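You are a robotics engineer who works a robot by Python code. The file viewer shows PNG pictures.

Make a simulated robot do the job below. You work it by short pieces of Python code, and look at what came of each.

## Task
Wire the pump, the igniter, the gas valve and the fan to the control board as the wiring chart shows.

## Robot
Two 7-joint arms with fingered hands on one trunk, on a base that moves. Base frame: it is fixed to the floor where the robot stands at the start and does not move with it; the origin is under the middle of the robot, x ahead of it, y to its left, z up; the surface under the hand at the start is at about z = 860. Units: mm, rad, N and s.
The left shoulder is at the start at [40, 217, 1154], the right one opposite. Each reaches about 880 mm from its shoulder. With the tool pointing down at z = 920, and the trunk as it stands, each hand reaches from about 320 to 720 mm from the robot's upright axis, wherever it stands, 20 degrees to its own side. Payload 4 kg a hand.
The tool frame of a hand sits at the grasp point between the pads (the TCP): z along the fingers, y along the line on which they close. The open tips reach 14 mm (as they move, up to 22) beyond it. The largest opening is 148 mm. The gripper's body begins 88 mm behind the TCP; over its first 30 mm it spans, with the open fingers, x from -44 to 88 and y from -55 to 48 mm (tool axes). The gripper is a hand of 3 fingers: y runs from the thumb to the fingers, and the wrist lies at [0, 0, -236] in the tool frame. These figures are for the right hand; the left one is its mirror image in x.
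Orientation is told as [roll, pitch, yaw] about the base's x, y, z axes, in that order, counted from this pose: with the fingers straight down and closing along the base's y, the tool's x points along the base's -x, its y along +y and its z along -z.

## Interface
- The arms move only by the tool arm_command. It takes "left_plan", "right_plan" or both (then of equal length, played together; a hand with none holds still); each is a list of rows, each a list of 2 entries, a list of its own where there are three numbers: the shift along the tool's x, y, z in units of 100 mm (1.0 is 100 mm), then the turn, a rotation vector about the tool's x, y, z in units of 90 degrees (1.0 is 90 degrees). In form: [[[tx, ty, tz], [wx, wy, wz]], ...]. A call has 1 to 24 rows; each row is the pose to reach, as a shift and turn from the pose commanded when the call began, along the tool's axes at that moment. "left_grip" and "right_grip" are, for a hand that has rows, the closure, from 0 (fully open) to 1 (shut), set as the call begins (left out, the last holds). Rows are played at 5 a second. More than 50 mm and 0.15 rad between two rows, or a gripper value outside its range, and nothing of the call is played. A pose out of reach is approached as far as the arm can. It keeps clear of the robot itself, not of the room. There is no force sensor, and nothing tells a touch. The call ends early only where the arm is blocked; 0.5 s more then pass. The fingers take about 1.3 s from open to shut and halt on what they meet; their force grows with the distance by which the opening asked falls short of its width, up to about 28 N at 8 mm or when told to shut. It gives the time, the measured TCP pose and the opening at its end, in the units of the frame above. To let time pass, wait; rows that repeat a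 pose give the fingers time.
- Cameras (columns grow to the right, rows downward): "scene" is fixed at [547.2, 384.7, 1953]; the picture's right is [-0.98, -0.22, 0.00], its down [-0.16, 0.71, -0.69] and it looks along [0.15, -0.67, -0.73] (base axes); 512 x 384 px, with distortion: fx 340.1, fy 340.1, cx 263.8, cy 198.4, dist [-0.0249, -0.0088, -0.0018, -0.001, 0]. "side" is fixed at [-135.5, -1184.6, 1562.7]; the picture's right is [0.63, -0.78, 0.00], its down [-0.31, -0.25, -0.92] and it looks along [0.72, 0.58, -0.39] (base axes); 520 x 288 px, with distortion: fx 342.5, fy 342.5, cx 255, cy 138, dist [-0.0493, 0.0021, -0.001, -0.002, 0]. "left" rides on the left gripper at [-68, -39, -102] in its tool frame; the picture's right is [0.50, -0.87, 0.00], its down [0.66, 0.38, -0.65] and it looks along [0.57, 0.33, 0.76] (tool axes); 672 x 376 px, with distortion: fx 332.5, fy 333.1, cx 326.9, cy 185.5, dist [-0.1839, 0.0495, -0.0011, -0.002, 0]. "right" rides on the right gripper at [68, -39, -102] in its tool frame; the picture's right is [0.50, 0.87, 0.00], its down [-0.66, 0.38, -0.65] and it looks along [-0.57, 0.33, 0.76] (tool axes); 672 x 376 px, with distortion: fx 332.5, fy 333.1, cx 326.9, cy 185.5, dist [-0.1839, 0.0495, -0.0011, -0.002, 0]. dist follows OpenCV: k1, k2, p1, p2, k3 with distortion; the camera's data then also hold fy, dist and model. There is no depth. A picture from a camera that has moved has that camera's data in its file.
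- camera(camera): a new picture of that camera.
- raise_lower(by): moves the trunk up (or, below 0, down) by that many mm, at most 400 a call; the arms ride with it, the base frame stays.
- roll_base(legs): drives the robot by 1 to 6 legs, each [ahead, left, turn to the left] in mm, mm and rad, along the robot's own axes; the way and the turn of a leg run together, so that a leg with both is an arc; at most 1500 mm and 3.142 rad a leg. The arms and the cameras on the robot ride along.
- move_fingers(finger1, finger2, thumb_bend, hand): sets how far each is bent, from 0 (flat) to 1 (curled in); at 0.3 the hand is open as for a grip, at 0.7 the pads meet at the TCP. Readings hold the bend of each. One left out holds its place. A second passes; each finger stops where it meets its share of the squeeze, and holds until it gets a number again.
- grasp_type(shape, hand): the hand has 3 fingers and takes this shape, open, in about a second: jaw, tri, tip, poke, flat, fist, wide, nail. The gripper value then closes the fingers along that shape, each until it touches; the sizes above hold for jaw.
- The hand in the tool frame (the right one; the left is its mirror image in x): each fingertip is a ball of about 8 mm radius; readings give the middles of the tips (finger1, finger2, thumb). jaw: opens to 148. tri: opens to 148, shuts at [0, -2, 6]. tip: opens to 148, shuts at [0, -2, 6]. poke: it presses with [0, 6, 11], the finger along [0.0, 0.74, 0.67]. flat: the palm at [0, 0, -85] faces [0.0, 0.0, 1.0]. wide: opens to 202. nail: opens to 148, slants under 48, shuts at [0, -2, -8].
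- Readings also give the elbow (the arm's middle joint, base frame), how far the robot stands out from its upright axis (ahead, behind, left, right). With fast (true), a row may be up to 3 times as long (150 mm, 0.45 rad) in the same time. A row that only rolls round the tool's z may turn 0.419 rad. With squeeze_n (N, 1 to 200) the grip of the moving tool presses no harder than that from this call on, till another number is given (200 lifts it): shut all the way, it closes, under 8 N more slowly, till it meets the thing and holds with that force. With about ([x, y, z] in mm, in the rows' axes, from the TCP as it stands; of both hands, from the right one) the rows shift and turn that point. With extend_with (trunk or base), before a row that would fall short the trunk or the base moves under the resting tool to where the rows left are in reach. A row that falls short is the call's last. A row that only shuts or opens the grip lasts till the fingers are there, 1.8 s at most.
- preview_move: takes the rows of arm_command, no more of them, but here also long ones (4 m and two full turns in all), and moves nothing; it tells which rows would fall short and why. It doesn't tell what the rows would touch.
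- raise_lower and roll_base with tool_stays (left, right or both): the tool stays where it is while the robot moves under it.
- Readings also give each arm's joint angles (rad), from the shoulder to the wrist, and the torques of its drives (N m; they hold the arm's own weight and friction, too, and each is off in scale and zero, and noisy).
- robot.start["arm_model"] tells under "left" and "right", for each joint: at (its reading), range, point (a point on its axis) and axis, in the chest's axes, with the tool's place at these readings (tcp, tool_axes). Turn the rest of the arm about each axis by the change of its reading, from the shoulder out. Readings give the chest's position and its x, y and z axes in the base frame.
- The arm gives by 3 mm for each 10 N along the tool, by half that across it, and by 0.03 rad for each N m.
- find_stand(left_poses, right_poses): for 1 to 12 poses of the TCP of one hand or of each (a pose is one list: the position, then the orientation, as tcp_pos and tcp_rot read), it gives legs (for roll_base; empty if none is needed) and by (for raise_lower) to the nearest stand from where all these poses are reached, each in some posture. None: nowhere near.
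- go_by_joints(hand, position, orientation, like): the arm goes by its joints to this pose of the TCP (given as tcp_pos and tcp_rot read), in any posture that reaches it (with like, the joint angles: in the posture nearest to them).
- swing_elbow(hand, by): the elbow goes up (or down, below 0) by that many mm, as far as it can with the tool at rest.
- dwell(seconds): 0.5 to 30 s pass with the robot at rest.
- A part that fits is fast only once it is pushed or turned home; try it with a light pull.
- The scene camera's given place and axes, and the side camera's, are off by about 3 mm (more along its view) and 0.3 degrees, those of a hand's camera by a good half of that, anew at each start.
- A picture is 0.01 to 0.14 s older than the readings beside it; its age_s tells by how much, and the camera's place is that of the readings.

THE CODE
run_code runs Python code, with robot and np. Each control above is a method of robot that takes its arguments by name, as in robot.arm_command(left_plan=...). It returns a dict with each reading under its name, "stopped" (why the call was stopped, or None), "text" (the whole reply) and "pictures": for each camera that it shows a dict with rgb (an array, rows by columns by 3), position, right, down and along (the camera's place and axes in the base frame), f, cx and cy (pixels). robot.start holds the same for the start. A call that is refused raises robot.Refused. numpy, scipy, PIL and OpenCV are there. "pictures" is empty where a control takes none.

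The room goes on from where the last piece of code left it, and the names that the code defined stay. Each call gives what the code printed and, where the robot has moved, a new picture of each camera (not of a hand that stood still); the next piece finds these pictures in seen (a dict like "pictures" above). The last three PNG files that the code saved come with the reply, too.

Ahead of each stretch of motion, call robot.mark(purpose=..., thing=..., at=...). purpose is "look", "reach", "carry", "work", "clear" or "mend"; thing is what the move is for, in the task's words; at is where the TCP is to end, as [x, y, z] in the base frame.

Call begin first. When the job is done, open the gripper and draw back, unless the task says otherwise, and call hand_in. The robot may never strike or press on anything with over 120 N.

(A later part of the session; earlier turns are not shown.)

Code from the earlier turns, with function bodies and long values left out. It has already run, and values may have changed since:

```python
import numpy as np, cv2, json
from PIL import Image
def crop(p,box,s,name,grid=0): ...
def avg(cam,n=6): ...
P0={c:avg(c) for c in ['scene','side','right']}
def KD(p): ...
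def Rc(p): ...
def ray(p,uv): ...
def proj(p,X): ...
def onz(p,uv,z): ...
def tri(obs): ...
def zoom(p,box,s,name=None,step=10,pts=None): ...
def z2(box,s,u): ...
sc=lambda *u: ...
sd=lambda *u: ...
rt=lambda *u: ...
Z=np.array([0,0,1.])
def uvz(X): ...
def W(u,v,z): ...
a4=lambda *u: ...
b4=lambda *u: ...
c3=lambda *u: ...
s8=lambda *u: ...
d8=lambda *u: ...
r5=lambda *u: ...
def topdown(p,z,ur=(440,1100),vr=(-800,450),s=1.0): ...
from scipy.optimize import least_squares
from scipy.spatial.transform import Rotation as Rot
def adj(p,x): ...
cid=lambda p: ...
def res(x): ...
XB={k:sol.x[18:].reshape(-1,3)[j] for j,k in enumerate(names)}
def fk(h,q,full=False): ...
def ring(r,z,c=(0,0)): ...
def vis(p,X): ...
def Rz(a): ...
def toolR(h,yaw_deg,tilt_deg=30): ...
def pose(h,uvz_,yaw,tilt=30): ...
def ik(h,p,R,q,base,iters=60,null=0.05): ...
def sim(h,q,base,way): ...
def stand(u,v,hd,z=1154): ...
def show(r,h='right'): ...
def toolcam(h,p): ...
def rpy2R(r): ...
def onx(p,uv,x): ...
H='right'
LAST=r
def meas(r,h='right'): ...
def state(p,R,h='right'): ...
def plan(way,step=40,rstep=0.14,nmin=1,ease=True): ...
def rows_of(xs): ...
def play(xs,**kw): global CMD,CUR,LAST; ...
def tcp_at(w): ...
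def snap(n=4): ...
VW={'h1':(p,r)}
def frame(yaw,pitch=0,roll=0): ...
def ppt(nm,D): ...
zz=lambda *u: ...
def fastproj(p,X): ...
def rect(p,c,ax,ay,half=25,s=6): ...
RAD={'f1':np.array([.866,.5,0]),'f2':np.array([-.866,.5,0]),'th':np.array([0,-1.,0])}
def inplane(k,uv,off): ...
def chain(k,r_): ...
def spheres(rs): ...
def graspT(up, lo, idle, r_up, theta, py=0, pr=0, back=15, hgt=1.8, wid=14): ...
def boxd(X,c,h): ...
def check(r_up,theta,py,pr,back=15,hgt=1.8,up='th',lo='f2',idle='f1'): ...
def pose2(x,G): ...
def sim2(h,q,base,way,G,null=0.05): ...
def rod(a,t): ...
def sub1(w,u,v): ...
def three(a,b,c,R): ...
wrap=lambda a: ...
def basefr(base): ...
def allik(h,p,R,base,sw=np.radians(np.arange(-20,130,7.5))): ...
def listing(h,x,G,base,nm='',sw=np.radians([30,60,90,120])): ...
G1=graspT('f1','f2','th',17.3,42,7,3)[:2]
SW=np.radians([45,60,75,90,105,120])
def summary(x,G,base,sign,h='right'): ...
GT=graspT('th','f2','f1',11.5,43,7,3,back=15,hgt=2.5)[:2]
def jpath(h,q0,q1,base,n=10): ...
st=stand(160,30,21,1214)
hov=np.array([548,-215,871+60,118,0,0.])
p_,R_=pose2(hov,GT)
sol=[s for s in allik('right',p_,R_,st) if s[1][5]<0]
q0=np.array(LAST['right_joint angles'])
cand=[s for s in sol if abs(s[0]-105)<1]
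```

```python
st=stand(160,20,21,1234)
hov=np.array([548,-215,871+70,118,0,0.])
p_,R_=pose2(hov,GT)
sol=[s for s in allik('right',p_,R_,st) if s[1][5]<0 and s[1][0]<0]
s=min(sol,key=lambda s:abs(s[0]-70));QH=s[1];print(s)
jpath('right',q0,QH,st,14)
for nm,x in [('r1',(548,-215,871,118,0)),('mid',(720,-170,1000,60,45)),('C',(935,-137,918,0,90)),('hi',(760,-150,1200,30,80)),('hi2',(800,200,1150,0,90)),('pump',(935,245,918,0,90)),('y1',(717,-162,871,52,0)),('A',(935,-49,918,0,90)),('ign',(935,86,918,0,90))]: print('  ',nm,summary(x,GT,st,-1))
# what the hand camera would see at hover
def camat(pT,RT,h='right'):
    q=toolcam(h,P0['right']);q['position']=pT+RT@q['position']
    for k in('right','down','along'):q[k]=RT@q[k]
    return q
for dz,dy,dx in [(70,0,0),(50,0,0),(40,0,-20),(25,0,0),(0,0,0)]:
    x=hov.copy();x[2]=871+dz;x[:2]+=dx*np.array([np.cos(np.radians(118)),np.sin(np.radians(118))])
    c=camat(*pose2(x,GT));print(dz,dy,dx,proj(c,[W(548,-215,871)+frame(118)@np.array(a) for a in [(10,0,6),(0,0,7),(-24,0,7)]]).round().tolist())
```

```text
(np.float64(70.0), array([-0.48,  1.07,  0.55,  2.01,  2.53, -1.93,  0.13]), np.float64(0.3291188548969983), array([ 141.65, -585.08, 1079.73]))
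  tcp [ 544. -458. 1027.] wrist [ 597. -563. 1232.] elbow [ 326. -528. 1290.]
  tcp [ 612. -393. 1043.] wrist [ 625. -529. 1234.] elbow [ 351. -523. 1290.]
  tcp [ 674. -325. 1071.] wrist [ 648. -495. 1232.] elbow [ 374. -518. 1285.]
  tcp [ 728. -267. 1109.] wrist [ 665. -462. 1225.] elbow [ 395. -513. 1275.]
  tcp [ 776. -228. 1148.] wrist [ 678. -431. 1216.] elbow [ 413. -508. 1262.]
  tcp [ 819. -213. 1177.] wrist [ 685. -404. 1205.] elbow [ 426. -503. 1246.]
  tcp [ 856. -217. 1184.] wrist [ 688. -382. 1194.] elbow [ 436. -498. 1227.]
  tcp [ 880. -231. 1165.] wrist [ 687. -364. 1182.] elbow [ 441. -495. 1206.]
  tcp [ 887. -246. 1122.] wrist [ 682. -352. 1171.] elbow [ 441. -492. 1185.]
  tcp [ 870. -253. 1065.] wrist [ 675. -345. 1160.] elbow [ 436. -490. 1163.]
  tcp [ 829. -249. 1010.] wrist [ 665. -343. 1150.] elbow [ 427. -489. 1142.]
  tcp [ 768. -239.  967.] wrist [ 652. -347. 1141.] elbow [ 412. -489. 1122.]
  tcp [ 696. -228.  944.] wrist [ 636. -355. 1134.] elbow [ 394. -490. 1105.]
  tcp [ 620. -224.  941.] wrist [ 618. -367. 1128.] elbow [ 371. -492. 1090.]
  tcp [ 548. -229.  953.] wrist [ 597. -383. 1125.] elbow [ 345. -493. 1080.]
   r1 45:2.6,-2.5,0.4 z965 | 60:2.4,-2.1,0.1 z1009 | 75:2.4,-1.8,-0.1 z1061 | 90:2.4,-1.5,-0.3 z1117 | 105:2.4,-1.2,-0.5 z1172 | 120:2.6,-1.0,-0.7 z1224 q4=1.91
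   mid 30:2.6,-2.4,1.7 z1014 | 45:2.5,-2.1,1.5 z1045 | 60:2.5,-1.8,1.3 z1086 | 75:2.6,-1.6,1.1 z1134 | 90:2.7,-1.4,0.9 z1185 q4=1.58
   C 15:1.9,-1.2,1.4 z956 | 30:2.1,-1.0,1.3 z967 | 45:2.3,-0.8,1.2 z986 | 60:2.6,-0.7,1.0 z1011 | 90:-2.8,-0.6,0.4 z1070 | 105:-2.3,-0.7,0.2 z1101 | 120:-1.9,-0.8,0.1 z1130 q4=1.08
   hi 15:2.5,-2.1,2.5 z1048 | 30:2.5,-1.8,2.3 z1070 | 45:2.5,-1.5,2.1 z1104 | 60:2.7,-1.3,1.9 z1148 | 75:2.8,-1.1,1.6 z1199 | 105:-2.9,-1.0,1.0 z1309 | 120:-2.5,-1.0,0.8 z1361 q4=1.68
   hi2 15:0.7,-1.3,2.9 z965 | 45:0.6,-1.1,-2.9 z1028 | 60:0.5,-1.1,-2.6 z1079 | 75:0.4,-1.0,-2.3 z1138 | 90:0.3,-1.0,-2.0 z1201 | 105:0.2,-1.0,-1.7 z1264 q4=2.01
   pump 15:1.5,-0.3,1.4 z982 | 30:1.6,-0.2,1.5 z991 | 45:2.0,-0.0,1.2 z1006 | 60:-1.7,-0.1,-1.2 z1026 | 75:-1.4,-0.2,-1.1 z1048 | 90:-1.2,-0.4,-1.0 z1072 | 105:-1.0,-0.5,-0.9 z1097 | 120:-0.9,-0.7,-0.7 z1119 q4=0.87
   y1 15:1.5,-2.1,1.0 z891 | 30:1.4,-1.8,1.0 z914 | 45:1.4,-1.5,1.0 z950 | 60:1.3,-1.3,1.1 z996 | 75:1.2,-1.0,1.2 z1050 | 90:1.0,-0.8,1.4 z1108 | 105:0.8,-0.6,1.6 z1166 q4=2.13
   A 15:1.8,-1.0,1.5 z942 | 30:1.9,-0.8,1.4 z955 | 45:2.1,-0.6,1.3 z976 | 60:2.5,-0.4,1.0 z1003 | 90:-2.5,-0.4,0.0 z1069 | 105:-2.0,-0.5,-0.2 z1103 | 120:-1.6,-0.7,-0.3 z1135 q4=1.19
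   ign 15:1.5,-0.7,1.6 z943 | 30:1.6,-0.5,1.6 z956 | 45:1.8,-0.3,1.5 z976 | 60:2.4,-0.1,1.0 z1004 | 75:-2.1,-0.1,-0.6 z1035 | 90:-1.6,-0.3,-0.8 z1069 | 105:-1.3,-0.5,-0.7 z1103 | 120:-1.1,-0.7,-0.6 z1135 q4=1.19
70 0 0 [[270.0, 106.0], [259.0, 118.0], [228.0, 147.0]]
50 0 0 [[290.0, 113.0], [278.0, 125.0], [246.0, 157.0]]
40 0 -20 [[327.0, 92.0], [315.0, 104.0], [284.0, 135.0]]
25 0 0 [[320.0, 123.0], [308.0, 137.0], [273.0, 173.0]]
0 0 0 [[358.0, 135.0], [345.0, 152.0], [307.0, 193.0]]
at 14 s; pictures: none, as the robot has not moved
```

```python
def along(x,dx=0,dy=0,dz=0):
    x=np.array(x,float);a=np.radians(x[3]);x[0]+=dx*np.cos(a)-dy*np.sin(a);x[1]+=dx*np.sin(a)+dy*np.cos(a);x[2]+=dz;return x
def rpy(R): return Rot.from_matrix(R@np.diag([-1,1,-1.])).as_euler('xyz')
XP=np.array([548,-215,871,118,0,0.])
robot.mark(purpose='reach',thing='red lead, first plug',at=pose2(XP,GT)[0].tolist())
r=robot.move_fingers(thumb_bend=0.6,finger2=0.6,hand=H)
r=robot.move_fingers(finger1=0.9,hand=H);print(r['right_fingertips'])
r=robot.raise_lower(by=80)
d=W(160,20,0)-np.array([243,175,0])
r=robot.roll_base(legs=[[float(d[0]),float(d[1]),0]]);show(r)
hov=along(XP,-42,0,48)
p_,R_=pose2(hov,GT)
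sol=[s for s in allik('right',p_,R_,st) if s[1][5]<0 and s[1][0]<0]
s=min(sol,key=lambda s:abs(s[0]-70));QH=s[1];print(s)
try:
    r=robot.go_by_joints(hand=H,position=p_.tolist(),orientation=rpy(R_).tolist(),like=QH.tolist());show(r);print(r['right_elbow'])
    LAST=r
except robot.Refused as e: print('refused',e)
```

```text
[[-14.3, -9.2, -25.2], [-22.8, 12.9, 5.8], [0.4, -28.1, 5.4]]
stopped: None t 21.1
  tcp_pos [349.6, -622.8, 1023.7]
  tcp_rot [-0.525, 0.0, -3.034]
  opening 16.9
  shape fingers
  bend [0.9, 0.6, 0.61]
  fingertips [[-16.5, -8.7, -27.2], [-22.8, 12.9, 5.8], [0.4, -18.7, -1.0]]
  joint angles [1.045, 1.92, -1.318, 1.531, -1.562, 1.948, -2.745]
  joint torques [-0.28, 10.25, 4.95, -2.04, 0.38, 0.27, -0.01]
  base [158.9, -42.3, 0.009] chest [159.1, -42.8, 1233.4]
(np.float64(70.0), array([-0.44,  1.06,  0.53,  1.83,  2.56, -2.02,  0.02]), np.float64(0.3012857423895361), array([ 145.85, -583.53, 1075.17]))
stopped: None t 27.7
  tcp_pos [432.4, -455.7, 931.2]
  tcp_rot [0.588, 0.504, -0.693]
  opening 16.9
  shape fingers
  bend [0.9, 0.6, 0.61]
  fingertips [[-16.5, -8.7, -27.2], [-22.8, 12.9, 5.8], [0.4, -18.7, -1.0]]
  joint angles [-0.527, 1.084, 0.579, 1.852, 2.557, -1.955, -0.024]
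  joint torques [2.39, 15.95, 5.02, 3.29, 0.59, 0.27, 0.11]
  base [158.9, -42.3, 0.009] chest [159.4, -42.7, 1233.9]
[143.2, -585.9, 1086.8]
at 28 s; pictures: scene, right, left, side
```

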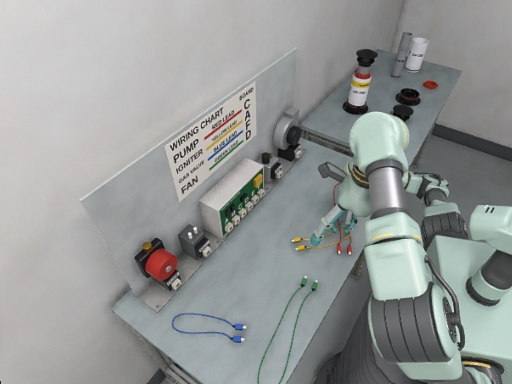

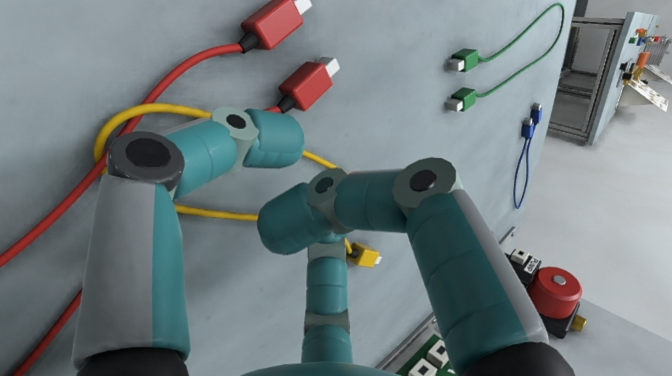

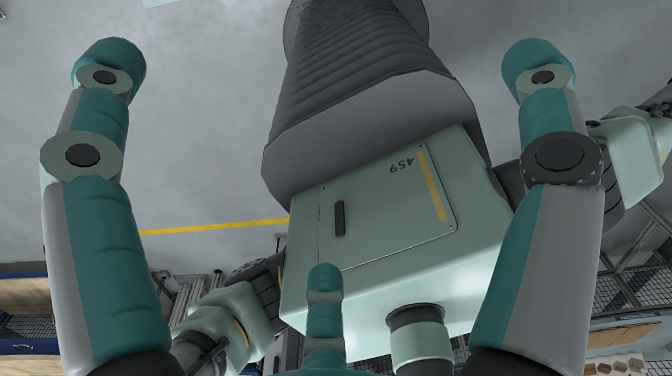

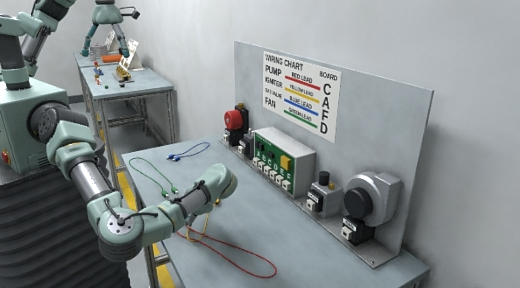

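```python
p2,_=snap();VW['h2']=(p2,LAST)
pm,Rm=meas(LAST);print(pm-p_,Rot.from_matrix(Rm@R_.T).as_rotvec(),Rm.T@(p2['position']-pm))
zoom(p2,(225,0,355,130),9,'a.png')
zoom(p2,(430,30,560,150),9,'b.png')
for nm in ['r1tip','r2tip','r1tail','r2tail','g1tip','g2tip','y1tip','pump']: print(nm,proj(p2,XB[nm]))
```

```text
[ 0.39 -0.79  0.55] [ 0. -0. -0.] [  67.53  -38.22 -102.05]
r1tip [[334.19  66.74]]
r2tip [[304.77   1.66]]
r1tail [[287.25 104.74]]
r2tail [[247.91  39.75]]
g1tip [[460.58 105.64]]
g2tip [[461.91  65.01]]
y1tip [[378.73 259.49]]
pump [[522.59 253.44]]
at 28 s; pictures: a.png, b.png
```

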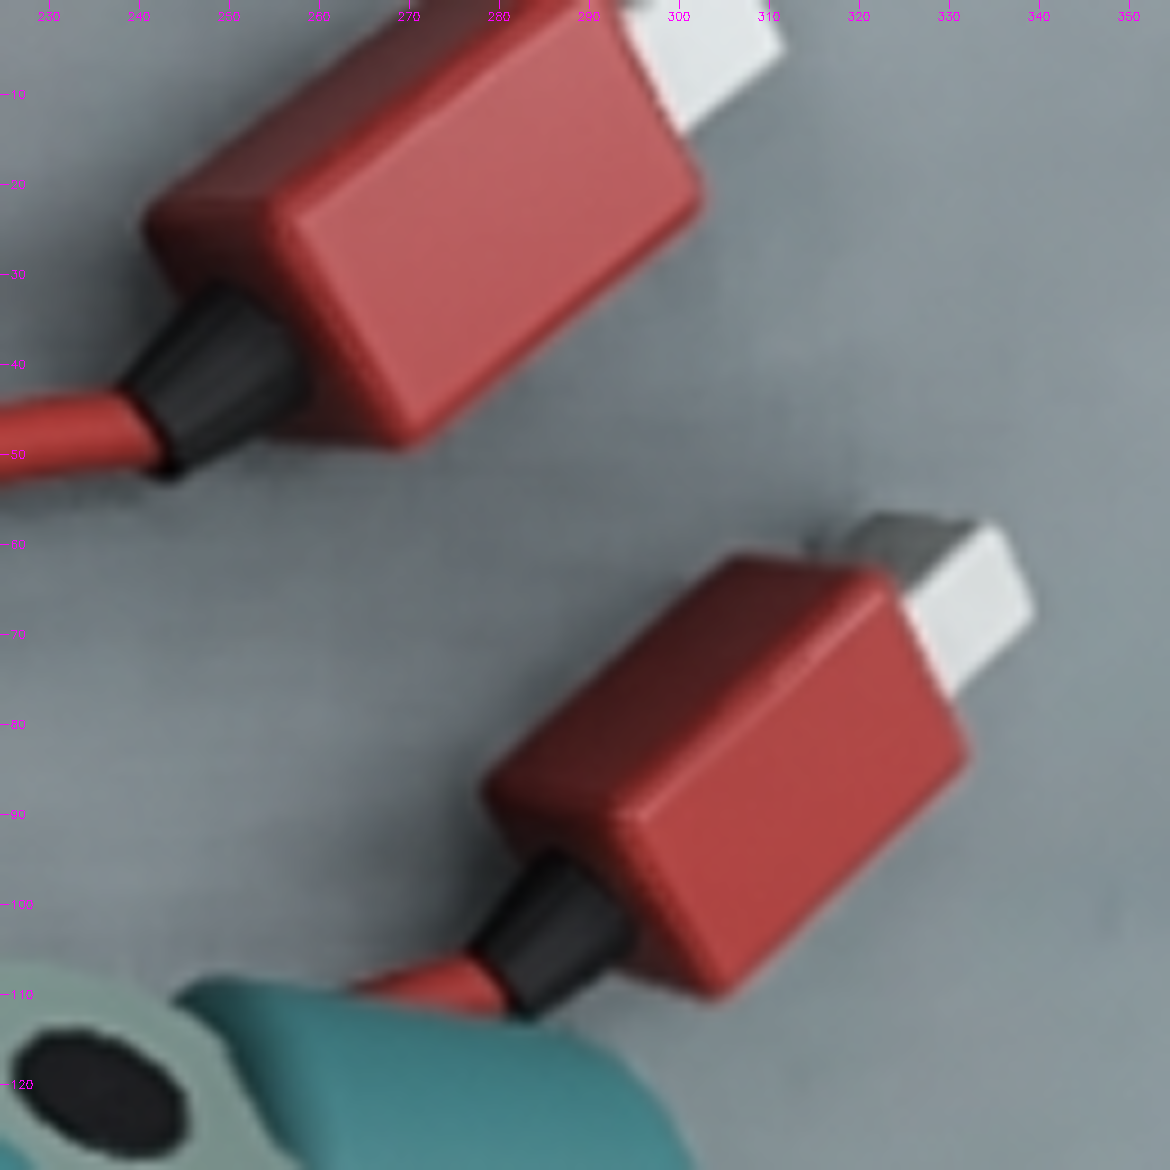

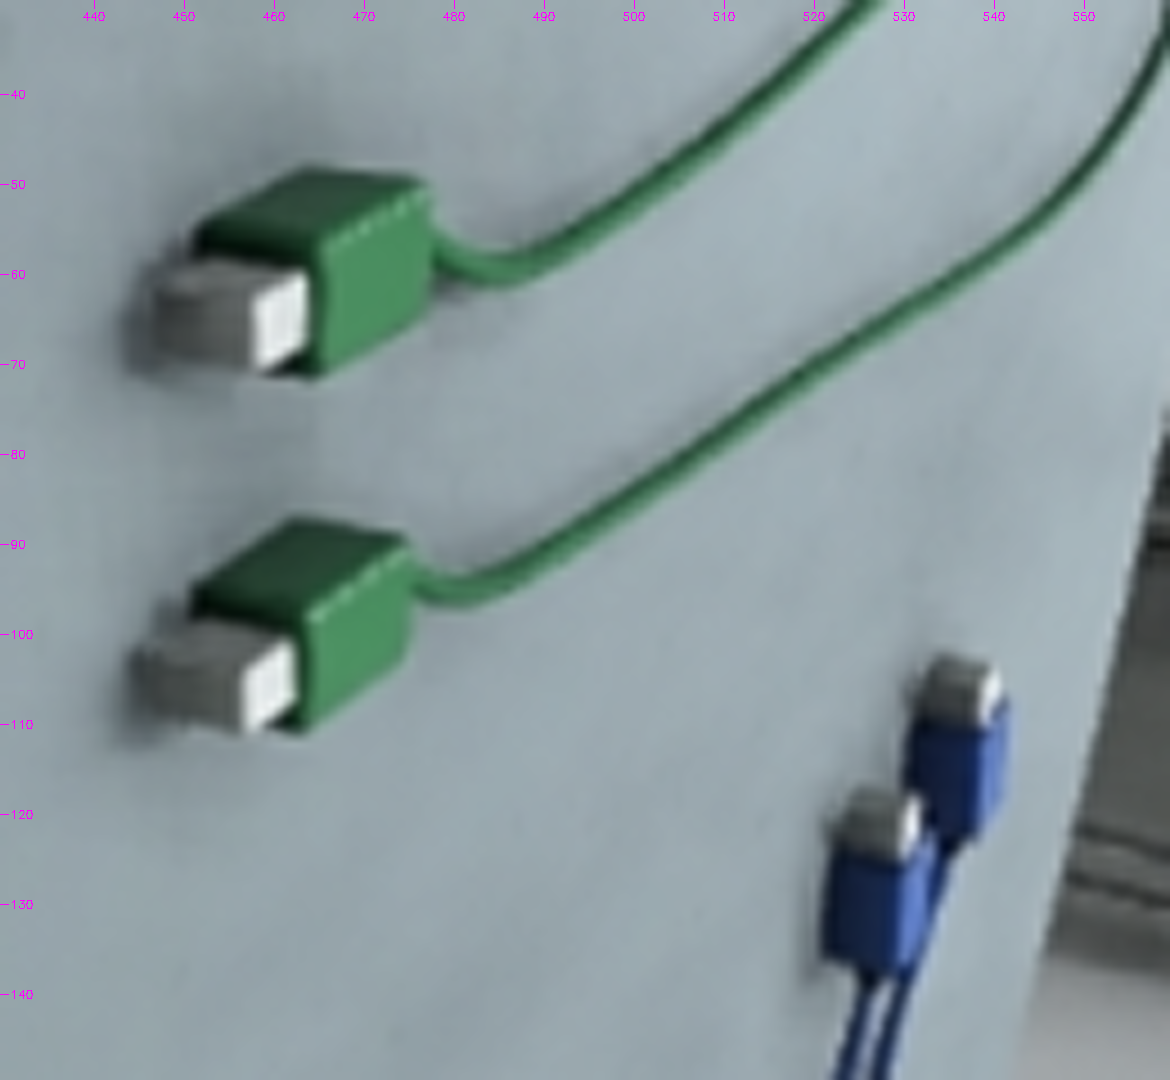

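```python
from scipy.ndimage import map_coordinates, gaussian_filter
import itertools
PLUG=[dict(c=np.array([-12.,0,0]),h=np.array([12.,7,7]),rho=1.0,crease=False),dict(c=np.array([5.,0,0]),h=np.array([5.,3.5,6]),rho=0.,crease=True),
      dict(c=np.array([-29.,0,0]),h=np.array([5.,4.5,4.5]),rho=None)]
def rayhit(o,X,b,m=0.):
    d=X-o;d=np.where(abs(d)<1e-9,1e-9,d);t1=(b['c']-b['h']-m-o)/d;t2=(b['c']+b['h']+m-o)/d
    tn=np.minimum(t1,t2).max(1);tf=np.maximum(t1,t2).min(1);return (tn<tf)&(tn<1-2e-3)&(tf>0)
def samples(model,o,step=1.0):
    P_=[];T_=[]
    for bi,b in enumerate(model):
        if b['rho'] is None: continue
        if b.get('flat'):
            for ax,ot in((1,2),(2,1)):
                for s in(-1,1):
                    ts=np.arange(-b['h'][ax]+1.2,b['h'][ax]-1.1,step);X=np.tile(b['c'],(len(ts),1));X[:,ax]+=ts;X[:,ot]+=s*b['h'][ot];P_.append(X);T_.append(np.tile(np.eye(3)[ax],(len(ts),1)))
            continue
        for ax in range(3):
            a1,a2=[i for i in range(3) if i!=ax]
            for s1,s2 in itertools.product((-1,1),(-1,1)):
                f1=s1*(o[a1]-b['c'][a1])>b['h'][a1];f2=s2*(o[a2]-b['c'][a2])>b['h'][a2]
                if not(f1 or f2) or (f1 and f2 and not b['crease']):continue
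                mg=1.0+b['rho'];ts=np.arange(-b['h'][ax]+mg,b['h'][ax]-mg+1e-6,step);X=np.tile(b['c'],(len(ts),1));X[:,ax]+=ts
                X[:,a1]+=s1*(b['h'][a1]-b['rho']);X[:,a2]+=s2*(b['h'][a2]-b['rho']);out=np.zeros(3);out[a1]=s1;out[a2]=s2
                if b['rho']>0:
                    if f1 and f2: X=X+b['rho']*out/np.sqrt(2)
                    else:
                        n=np.cross(X-o,np.eye(3)[ax]);n/=np.linalg.norm(n,axis=1)[:,None];n*=np.sign(n@out)[:,None];X=X+b['rho']*n
                ok=np.ones(len(X),bool)
                for bj,c in enumerate(model):
                    if bj!=bi and not c.get('flat'): ok&=~rayhit(o,X,c,0.5)
                P_.append(X[ok]);T_.append(np.tile(np.eye(3)[ax],(ok.sum(),1)))
    return np.vstack(P_),np.vstack(T_)
def handmask(p,polys=()):
    hsv=cv2.cvtColor(p['rgb'],cv2.COLOR_RGB2HSV);m=((hsv[...,0]>84)&(hsv[...,0]<100)&(hsv[...,1]>85)).astype(np.uint8)
    m=cv2.morphologyEx(m,cv2.MORPH_OPEN,np.ones((3,3)))
    for pl in polys: cv2.fillPoly(m,[np.array(pl,np.int32)],1)
    return cv2.dilate(m,np.ones((7,7)))
def findedges(p,model,t,R,rng,mask,thr=5,extra=None,step=1.0):
    o=R.T@(p['position']-t);X,T=samples(model,o,step);Xw=t+X@R.T
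    if extra is not None:
        ok=extra(Xw);X,T,Xw=X[ok],T[ok],Xw[ok]
    u=fastproj(p,Xw);d=fastproj(p,Xw+.3*T@R.T)-u;n=np.c_[-d[:,1],d[:,0]];n/=np.linalg.norm(n,axis=1)[:,None]+1e-12
    s=np.arange(-rng-1,rng+1.01,.25);g=u[:,None]+s[None,:,None]*n[:,None]
    if '_f' not in p: p['_f']=gaussian_filter(p['rgb'].astype(float),(.5,.5,0))
    prof=np.stack([map_coordinates(p['_f'][...,c],[g[...,1],g[...,0]],order=1,mode='nearest') for c in range(3)],-1)
    gr=np.linalg.norm(prof[:,8:]-prof[:,:-8],axis=2)/2;ss=s[4:-4]
    i=(gr*np.exp(-.5*(ss/rng)**2)).argmax(1);off=np.zeros(len(u));k=np.arange(len(u))
    for j in k:
        a=i[j]
        while 0<a<len(ss)-1 and max(gr[j,a-1],gr[j,a+1])>gr[j,a]: a+=1 if gr[j,a+1]>gr[j,a-1] else -1
        i[j]=a;lo,hi=max(a-4,0),min(a+5,len(ss));w=np.maximum(gr[j,lo:hi]-.7*gr[j,a],0)+1e-9;off[j]=w@ss[lo:hi]/w.sum()
    e=u+off[:,None]*n;ui=np.round(e).astype(int);uj=np.round(u).astype(int)
    ok=(gr[k,i]>thr)&(i>0)&(i<len(ss)-1)&(uj[:,0]>3)&(uj[:,0]<668)&(uj[:,1]>3)&(uj[:,1]<372)
    ok&=mask[np.clip(ui[:,1],0,375),np.clip(ui[:,0],0,671)]==0;ok&=mask[np.clip(uj[:,1],0,375),np.clip(uj[:,0],0,671)]==0
    return X[ok],e[ok],n[ok]
def xpose(x): return W(*x[:3]),frame(x[3],x[5],x[4])
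def fit1(p,model,x0,sig,mask,rngs=(6,4,2.5,1.5),tf=xpose,extra=None,step=1.0):
    x0=np.array(x0,float);x=x0.copy();sig=np.array(sig,float)
    for rng in rngs:
        X,e,n=findedges(p,model,*tf(x),rng,mask,extra=extra,step=step)
        def f(y):
            t,R=tf(y);r_=((fastproj(p,t+X@R.T)-e)*n).sum(1)/.5;c=max(1,rng/1.5)
            return np.r_[np.sign(r_)*c*np.sqrt(np.log1p((r_/c)**2)),(y-x0)/sig]
        s=least_squares(f,x,x_scale=np.minimum(sig,1));x=s.x
    t,R=tf(x);r_=((fastproj(p,t+X@R.T)-e)*n).sum(1)
    return x,dict(n=len(X),rms=round(float(np.sqrt(np.mean(np.minimum(r_**2,1)))),2),sd=np.sqrt(np.diag(np.linalg.inv(s.jac.T@s.jac))),X=X,e=e,nrm=n)
def overlay(p,items,box,s,name=None):
    im=zoom(p,box,s,None,20)
    for model,(t,R),col in items:
        X,_=samples(model,R.T@(p['position']-t),0.7)
        for u in fastproj(p,t+X@R.T): cv2.circle(im,(int((u[0]-box[0]+.5)*s),int((u[1]-box[1]+.5)*s)),1,col,-1)
    if name: Image.fromarray(im).save(name)
    return im
p1=VW['h1'][0];m1=handmask(p1,[[(312,176),(322,170),(340,172),(350,182),(350,210),(312,210)]]);m2=handmask(p2)
sg=[5,5,6,5,.01,.01]
for nm,x0 in(('r1',[548,-215,871,118,0,0]),('r2',[513,-234,871,118,0,0])):
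    for pp_,mm in((p1,m1),(p2,m2)):
        x,i=fit1(pp_,PLUG,x0,sg,mm);print(nm,x,i['n'],i['rms'],i['sd']);globals()['F_'+nm+str(int(pp_ is p2))]=(x,i)
overlay(p2,[(PLUG,xpose(F_r11[0]),(0,255,0)),(PLUG,xpose(F_r21[0]),(0,255,0))],(225,0,355,130),8,'a.png')
overlay(p1,[(PLUG,xpose(F_r10[0]),(0,255,0)),(PLUG,xpose(F_r20[0]),(0,255,0))],(300,80,420,210),8,'b.png')
```

```text
r1 [ 550.01 -215.43  874.03  124.23    0.     -0.  ] 34 0.45 [1.25 0.13 2.98 0.55 0.01 0.01]
r1 [ 544.9  -225.07  879.55  119.31   -0.     -0.  ] 96 0.5 [0.15 0.57 0.65 0.31 0.01 0.01]
r2 [ 515.1  -233.9   872.84  119.54    0.     -0.  ] 80 0.47 [0.7  0.15 1.21 0.39 0.01 0.01]
r2 [ 512.44 -244.18  882.03  119.61    0.     -0.  ] 55 0.35 [0.08 0.49 0.64 0.32 0.01 0.01]
at 28 s; pictures: a.png, b.png
```

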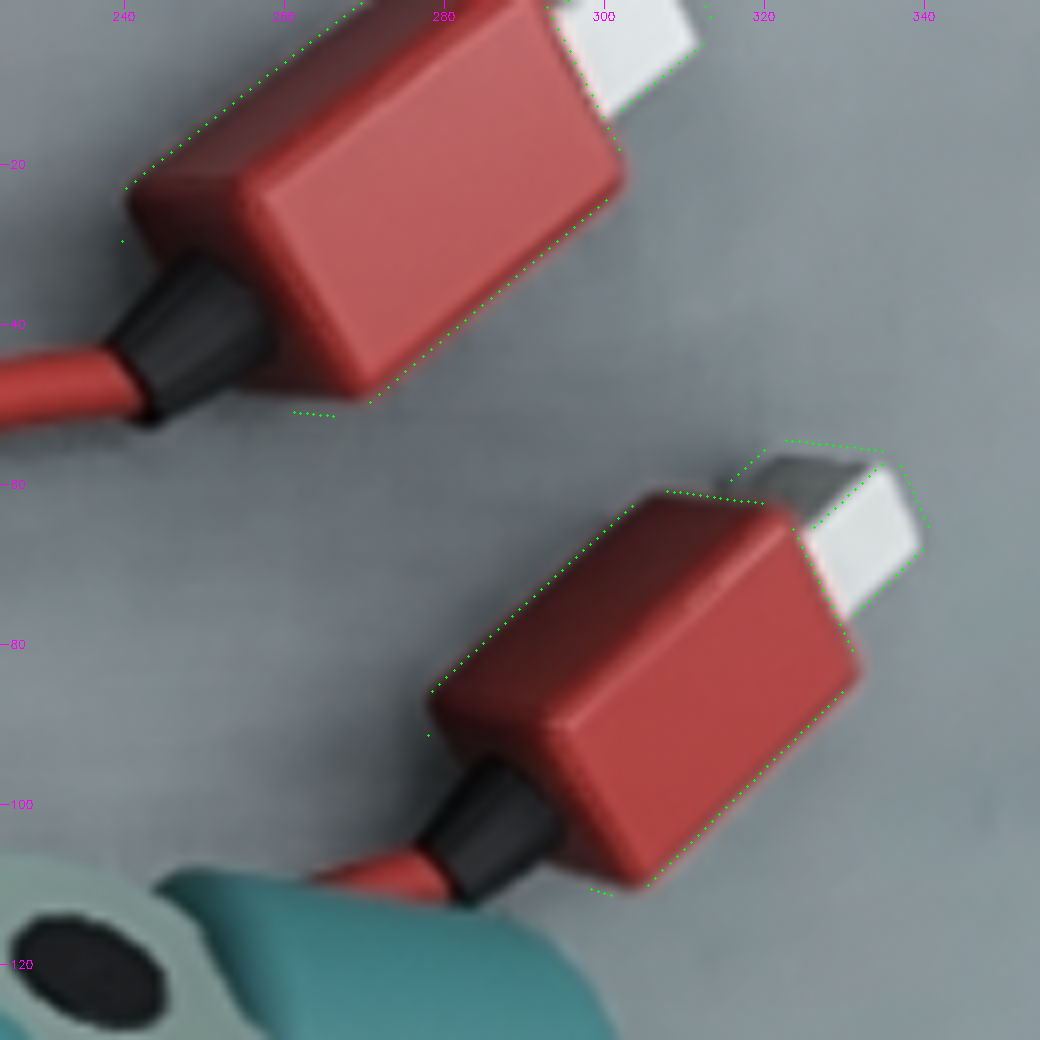

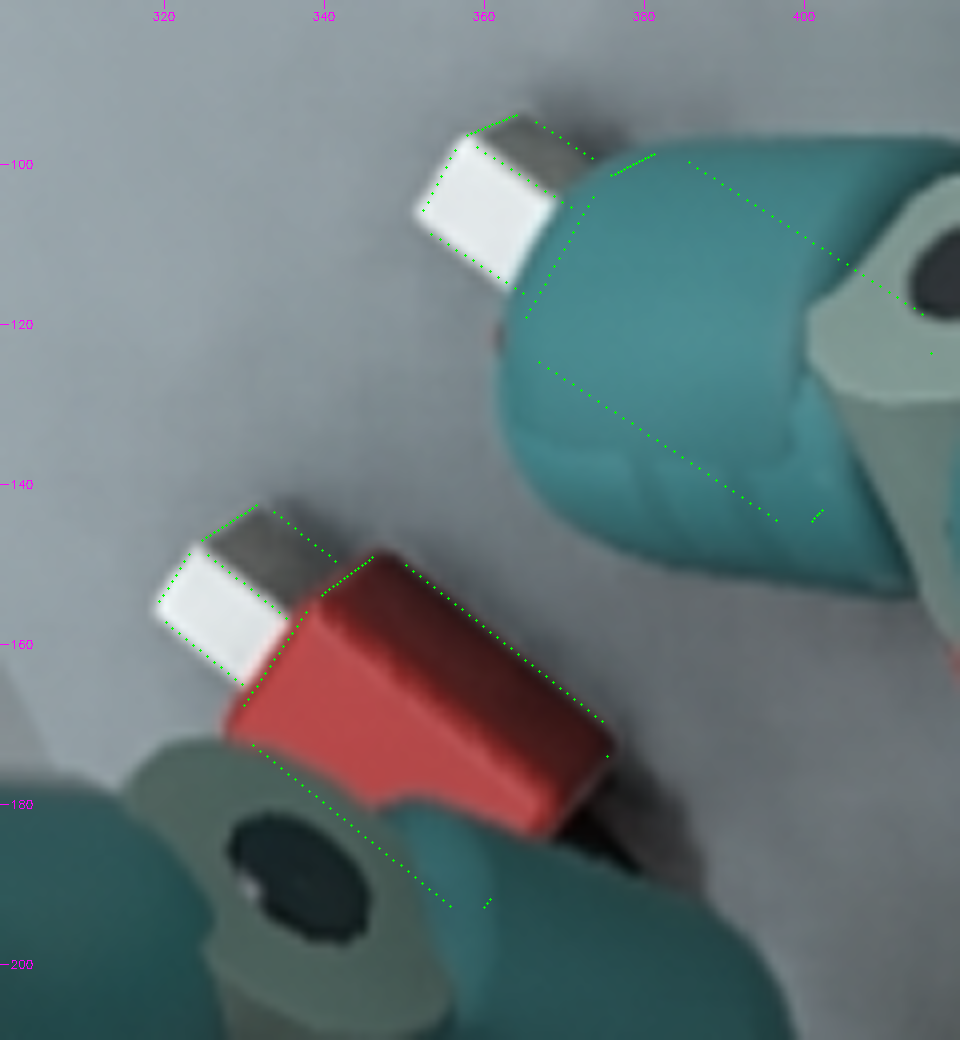

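```python
def mkplug(D):
    L,Wd,Ht,tl,tw,th=D
    return [dict(c=np.array([-L/2,0,0]),h=np.array([L,Wd,Ht])/2,rho=1.2,crease=False),dict(c=np.array([tl/2,0,0]),h=np.array([tl,tw,th])/2,rho=0.,crease=True),dict(c=np.array([-L-5.,0,0]),h=np.array([5.,4.2,4.2]),rho=None)]
def redim(X,D0,D):
    tip=(X[:,0]>-.01)&(abs(X[:,1])<D0[4]/2+.1)
    return X*np.where(tip[:,None],D[3:]/D0[3:],D[:3]/D0[:3])
def vcam(view,mount,dv):
    p,r_=view;pm,Rm=meas(r_);q=dict(p)
    pos=(np.array(p['position'])+pm+Rm@np.array([68,-39,-102.]))/2
    Rr=Rot.from_rotvec(dv[3:]).as_matrix()@Rot.from_rotvec(Rm@mount[3:]).as_matrix()@Rc(p).T
    q['position']=pos+Rm@mount[:3]+dv[:3];q['right'],q['down'],q['along']=Rr.T;return q
D=np.array([24,15,15,10,7.5,12.]);y=np.r_[D,548,-215,118,513,-234,118,871,np.zeros(18)]
views=[(VW['h1'],m1),(VW['h2'],m2)]
def unpack(y): return y[:6],[np.r_[y[6:8],y[12],y[8],0,0],np.r_[y[9:11],y[12],y[11],0,0]],[vcam(v[0],y[13:19],y[19+6*j:25+6*j]) for j,v in enumerate(views)]
for rng in (5,4,3,2,1.5,1.5):
    D0,xs_,cs=unpack(y);D0=D0.copy();obs=[(j,k,)+findedges(cs[j],mkplug(D0),*xpose(xs_[k]),rng,views[j][1]) for j in range(2) for k in range(2)]
    def f(y):
        D,xs_,cs=unpack(y);o=[]
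        for j,k,X,e,n in obs:
            t,R=xpose(xs_[k]);r_=((fastproj(cs[j],t+redim(X,D0,D)@R.T)-e)*n).sum(1)/.5;c=max(1,rng/1.2);o+=list(np.sign(r_)*c*np.sqrt(np.log1p((r_/c)**2)))
        return np.r_[o,y[13:16]/1.5,y[16:19]/.003,np.concatenate([np.r_[y[19+6*j:22+6*j]/.6,y[22+6*j:25+6*j]/.002] for j in range(2)]),(y[12]-871)/2.5]
    s=least_squares(f,y,x_scale=np.r_[np.ones(13),np.tile([1,1,1,.003,.003,.003],3)]);y=s.x
sd=np.sqrt(np.diag(np.linalg.inv(s.jac.T@s.jac)))
print(y[:6],sd[:6]);print(y[6:13],sd[6:13],np.hypot(*(y[6:8]-y[9:11])));print(y[13:].reshape(3,6)*[1,1,1,57,57,57],np.std(s.fun))
D,xs_,cs=unpack(y)
overlay(cs[1],[(mkplug(D),xpose(x),(0,255,0)) for x in xs_],(225,0,355,130),8,'a.png')
overlay(cs[0],[(mkplug(D),xpose(x),(0,255,0)) for x in xs_],(300,80,420,210),8,'b.png')
```

```text
[25.03 15.25 15.66  9.99  7.33 11.03] [0.33 0.22 0.31 0.16 0.13 0.26]
[ 547.41 -215.58  118.5   512.57 -234.31  118.58  869.39] [0.82 1.2  0.33 1.12 1.08 0.29 1.88] 39.55838771749867
[[-0.01  0.84 -0.35  0.02  0.02 -0.02]
 [-0.03 -0.18  0.17  0.03  0.02 -0.  ]
 [ 0.03  0.18 -0.08  0.03 -0.01  0.02]] 0.4382054335628704
at 28 s; pictures: a.png, b.png
```

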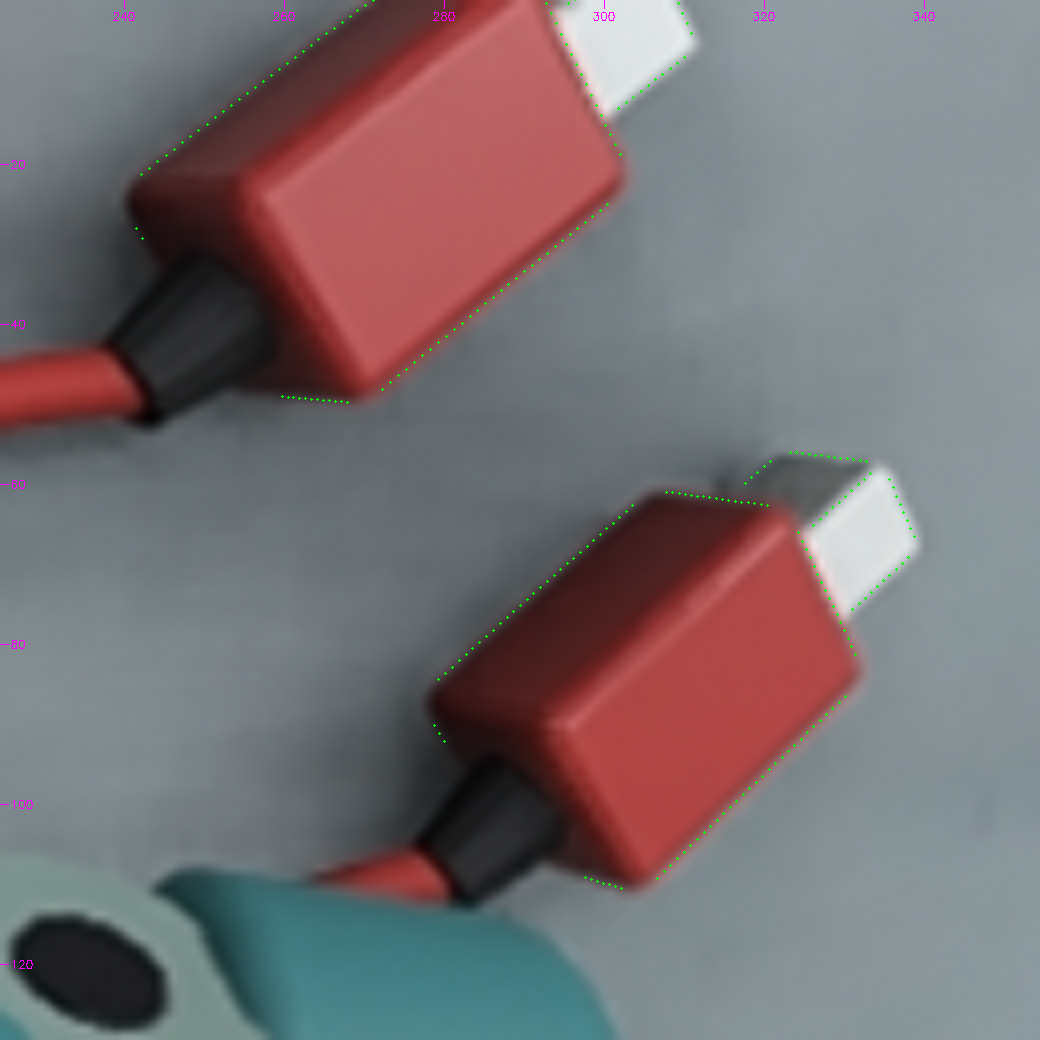

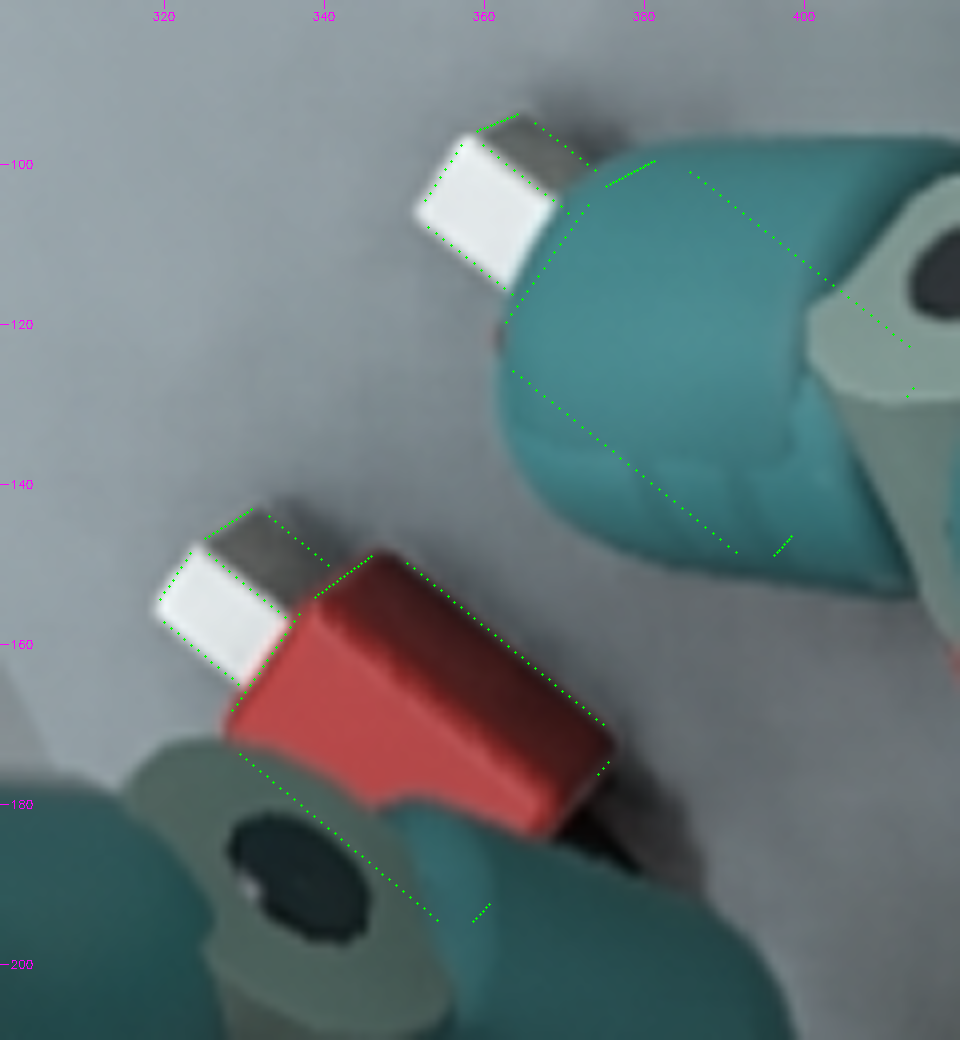

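```python
PD=np.array([25.2,15.5,15.7,10,7.4,11.2]);PLUG=mkplug(PD);MOUNT=y[13:19].copy()
r=robot.move_fingers(thumb_bend=0.655,finger2=0.59,hand=H);show(r);LAST=r
```

```text
stopped: None t 28.6
  tcp_pos [432.5, -455.5, 931.2]
  tcp_rot [0.586, 0.504, -0.692]
  opening 15.2
  shape fingers
  bend [0.9, 0.59, 0.66]
  fingertips [[-16.5, -8.7, -27.2], [-24.1, 13.6, 5.9], [-0.1, -10.1, -1.1]]
  joint angles [-0.527, 1.084, 0.578, 1.854, 2.555, -1.955, -0.026]
  joint torques [2.87, 15.73, 5.04, 2.92, 0.53, 0.19, 0.08]
  base [158.9, -42.3, 0.009] chest [159.4, -42.7, 1233.9]
at 29 s; pictures: scene, side
```

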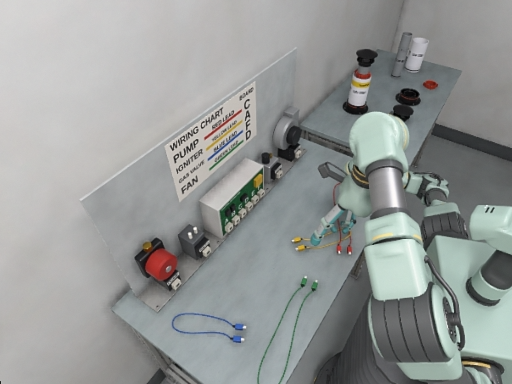

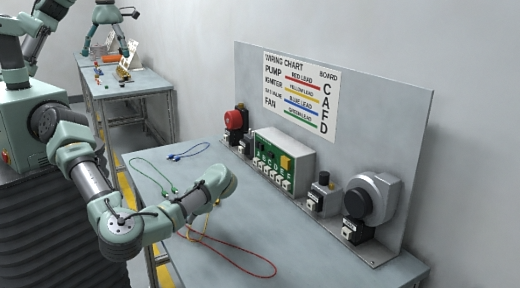

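```python
p3,_=snap();tcur=toolcam('right',p3)
zoom(tcur,(90,80,520,300),3.2,'a.png',20,proj(tcur,LAST['right_fingertips']))
```

```text
at 29 s; pictures: a.png
```

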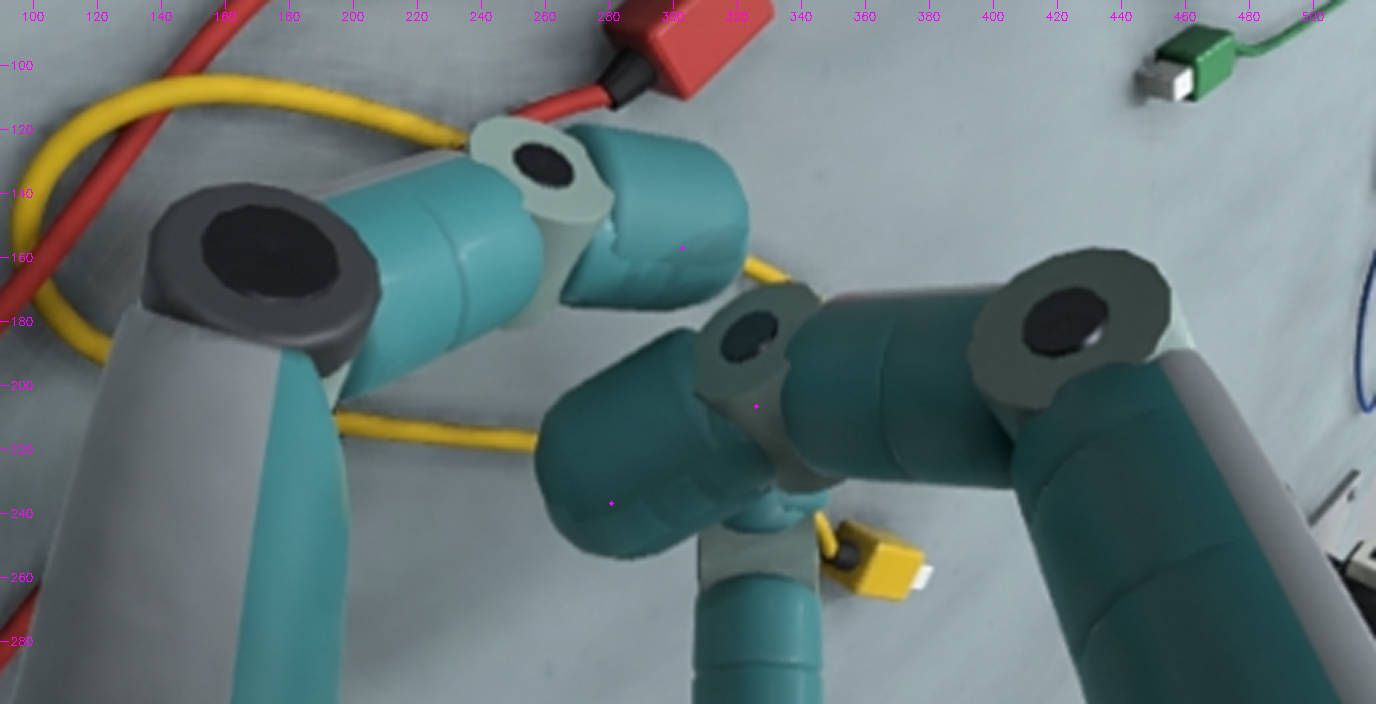

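```python
for k,uvs in (('th',[(147,153),(236,121)]),('th',[(174,158),(259.3,131)]),('f1',[(422,180),(323.5,184.5)])): print(k,[inplane(k,u,8.5) for u in uvs])
def chain(k,r_):
    B=np.array([36.,-92])
    if r_ is None: pts=np.array([B,(32,-36.4),(3,-22),(-18.6,-27)])
    else:
        a=np.radians(np.interp(r_,[0,10.1,18.7,30],[-68,-63,-59,-53]) if k=='th' else np.interp(r_,[8,23.9,27.8,82],[-62,-52,-49,8]))
        T=np.array([r_,TZ[k]]);D_=T-21.5*np.array([np.sin(a),np.cos(a)]);d=np.linalg.norm(D_-B);ex=(D_-B)/d
        x=(56**2-33.5**2+d*d)/(2*d);y=np.sqrt(max(56**2-x*x,0));K=B+x*ex+y*np.array([ex[1],-ex[0]]);pts=np.array([B,K,D_,T])
    return pts[:,:1]*RAD[k]+pts[:,1:]*Z
TZ={'th':-1.,'f1':6.,'f2':6.}
print(chain('th',10.1),chain('th',18.7))
def graspT(up,lo,idle,r_up,theta,py=0,pr=0,back=15,hgt=1.8,wid=15.5):
    dz=TZ[lo]-TZ[up];r_lo=(-r_up+np.sqrt(r_up**2-4*(r_up**2+dz*dz-(wid+16)**2)))/2
    a=RAD[up]*r_up+TZ[up]*Z;b=RAD[lo]*r_lo+TZ[lo]*Z;n=(a-b)/np.linalg.norm(a-b);e=np.cross(n,Z);e/=np.linalg.norm(e)
    if e@RAD[idle]<0:e=-e
    z_=Z-n*(n@Z);z_/=np.linalg.norm(z_)
    th=np.radians(theta);f=np.cos(th)*e+np.sin(th)*z_;upv=np.sin(th)*e-np.cos(th)*z_
    Rpt=np.array([f,np.cross(upv,f),upv]);sg=np.sign(Rpt[1]@n)
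    R=Rot.from_euler('xz',np.radians([-pr*sg,-py*sg])).as_matrix()@Rpt
    return np.array([-back,0,hgt])-R@((a+b)/2),R,r_lo
for a in [(10,43,0,0),(10,35,0,0),(10,30,0,0),(14,35,0,0),(17,35,0,0),(17,40,0,0),(17,30,0,0),(17,35,0,-5),(14,38,0,-5),(14,38,-3,-5),(20,38,0,-3),(17,38,0,-3)]: check(*a,hgt=2)
```

```text
th [array([ 54.6 , -39.66]), array([ 37.79, -10.79])]
th [array([ 48.41, -37.6 ]), array([ 29.78, -10.47])]
f1 [array([ 33.55, -37.24]), array([  3.92, -21.82])]
[[  0.   -36.   -92.  ]
 [  0.   -49.3  -37.6 ]
 [  0.   -29.26 -10.76]
 [  0.   -10.1   -1.  ]] [[  0.   -36.   -92.  ]
 [  0.   -56.06 -39.71]
 [  0.   -37.13 -12.07]
 [  0.   -18.7   -1.  ]]
(10, np.float64(24.5), 43, 0, 0) tab:-4.6(th1) twinL:-6.1(th1) twinR:-1.5(f22) own:5.8(f12) HOUS:5.6(f10) BOARD:18.7(f10) P88:14.2(f10) TAB_pa:38.3(palm) TAB_f2:11.8(f20) TAB_wr:57.4(wrist) cam [-50. -83. 104.]
(10, np.float64(24.5), 35, 0, 0) tab:-2.4(th2) twinL:-5.7(th1) twinR:-1.4(f22) own:8.4(f12) HOUS:2.0(f10) BOARD:11.6(f10) P88:13.6(f10) TAB_pa:38.3(palm) TAB_f2:11.8(f20) TAB_wr:57.4(wrist) cam [-39. -87. 104.]
(10, np.float64(24.5), 30, 0, 0) tab:-1.0(th2) twinL:-5.7(th1) twinR:-1.0(f22) own:9.0(f12) HOUS:0.6(f11) BOARD:7.3(f10) P88:9.2(palm) TAB_pa:38.3(palm) TAB_f2:11.8(f20) TAB_wr:57.4(wrist) cam [-31. -89. 104.]
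(14, np.float64(21.2), 35, 0, 0) tab:-1.0(th1) twinL:-7.7(th1) twinR:-1.4(f22) own:8.7(f12) HOUS:-5.2(f10) BOARD:10.9(f10) P88:5.5(f10) TAB_pa:35.8(palm) TAB_f2:12.1(f20) TAB_wr:53.5(wrist) cam [-31. -94.  97.]
(17, np.float64(18.5), 35, 0, 0) tab:0.2(th2) twinL:-7.9(th1) twinR:-0.9(f22) own:9.3(f12) HOUS:-6.9(f10) BOARD:11.1(f10) P88:-1.0(f10) TAB_pa:33.9(palm) TAB_f2:12.8(f20) TAB_wr:50.3(wrist) cam [ -26. -100.   91.]
(17, np.float64(18.5), 40, 0, 0) tab:-0.8(th2) twinL:-8.7(th1) twinR:-0.6(f22) own:7.2(f12) HOUS:-2.1(f10) BOARD:15.9(f10) P88:-1.0(f10) TAB_pa:33.9(palm) TAB_f2:12.8(f20) TAB_wr:50.3(wrist) cam [-35. -98.  91.]
(17, np.float64(18.5), 30, 0, 0) tab:0.2(th2) twinL:-7.1(th1) twinR:-1.0(f22) own:9.9(f12) HOUS:-10.0(f10) BOARD:6.4(f10) P88:-1.0(f10) TAB_pa:33.9(palm) TAB_f2:12.8(f20) TAB_wr:50.3(wrist) cam [ -18. -100.   91.]
(17, np.float64(18.5), 35, 0, -5) tab:-0.5(f22) twinL:-6.5(th2) twinR:-1.3(f22) own:9.6(f12) HOUS:-6.9(f10) BOARD:11.1(f10) P88:-7.9(f10) TAB_pa:26.6(palm) TAB_f2:10.2(f20) TAB_wr:33.1(wrist) cam [ -26. -107.   82.]
(14, np.float64(21.2), 38, 0, -5) tab:-0.5(f22) twinL:-6.7(th1) twinR:-1.9(f22) own:8.3(f12) HOUS:-4.4(f10) BOARD:13.6(f10) P88:-1.4(f10) TAB_pa:28.7(palm) TAB_f2:9.5(f20) TAB_wr:37.0(wrist) cam [ -36. -101.   89.]
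(14, np.float64(21.2), 38, -3, -5) tab:-0.5(f22) twinL:-5.4(th2) twinR:-3.5(f22) own:8.0(f12) HOUS:-3.7(f10) BOARD:14.3(f10) P88:-1.7(f10) TAB_pa:25.2(palm) TAB_f2:7.5(f20) TAB_wr:29.8(wrist) cam [ -41. -101.   88.]
(20, np.float64(15.4), 38, 0, -3) tab:-0.1(f22) twinL:-7.7(th2) twinR:-0.5(f22) own:8.1(f12) HOUS:-2.9(f10) BOARD:15.1(f10) P88:-10.5(f10) TAB_pa:28.0(palm) TAB_f2:12.6(f20) TAB_wr:36.9(wrist) cam [ -27. -108.   78.]
(17, np.float64(18.5), 38, 0, -3) tab:0.0(f22) twinL:-7.1(th2) twinR:-0.9(f22) own:8.2(f12) HOUS:-4.0(f10) BOARD:14.0(f10) P88:-5.1(f10) TAB_pa:29.7(palm) TAB_f2:11.3(f20) TAB_wr:40.4(wrist) cam [ -31. -103.   86.]
at 29 s; pictures: none, as the robot has not moved
```

```python
r=robot.move_fingers(finger1=0.86,thumb_bend=0.62,hand=H);show(r);LAST=r
r=robot.dwell(seconds=1.0);show(r);LAST=r
```

```text
stopped: None t 29.5
  tcp_pos [432.5, -455.5, 931.3]
  tcp_rot [0.588, 0.503, -0.693]
  opening 9.5
  shape fingers
  bend [0.86, 0.59, 0.63]
  fingertips [[-13.1, -7.3, -19.8], [-24.1, 13.6, 5.9], [0.1, -15.3, -1.5]]
  joint angles [-0.527, 1.084, 0.578, 1.854, 2.555, -1.955, -0.026]
  joint torques [2.72, 15.29, 4.97, 3.08, 0.52, 0.18, 0.08]
  base [158.9, -42.3, 0.009] chest [159.4, -42.7, 1233.9]
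stopped: None t 30.5
  tcp_pos [432.5, -455.5, 931.2]
  tcp_rot [0.588, 0.503, -0.693]
  opening 9.5
  shape fingers
  bend [0.86, 0.59, 0.63]
  fingertips [[-13.1, -7.3, -19.8], [-24.1, 13.6, 5.9], [0.1, -15.3, -1.5]]
  joint angles [-0.527, 1.084, 0.578, 1.854, 2.555, -1.955, -0.026]
  joint torques [2.57, 15.59, 5.18, 3.11, 0.51, 0.15, 0.05]
  base [158.9, -42.3, 0.009] chest [159.4, -42.7, 1233.9]
at 31 s; pictures: scene, right, side
```

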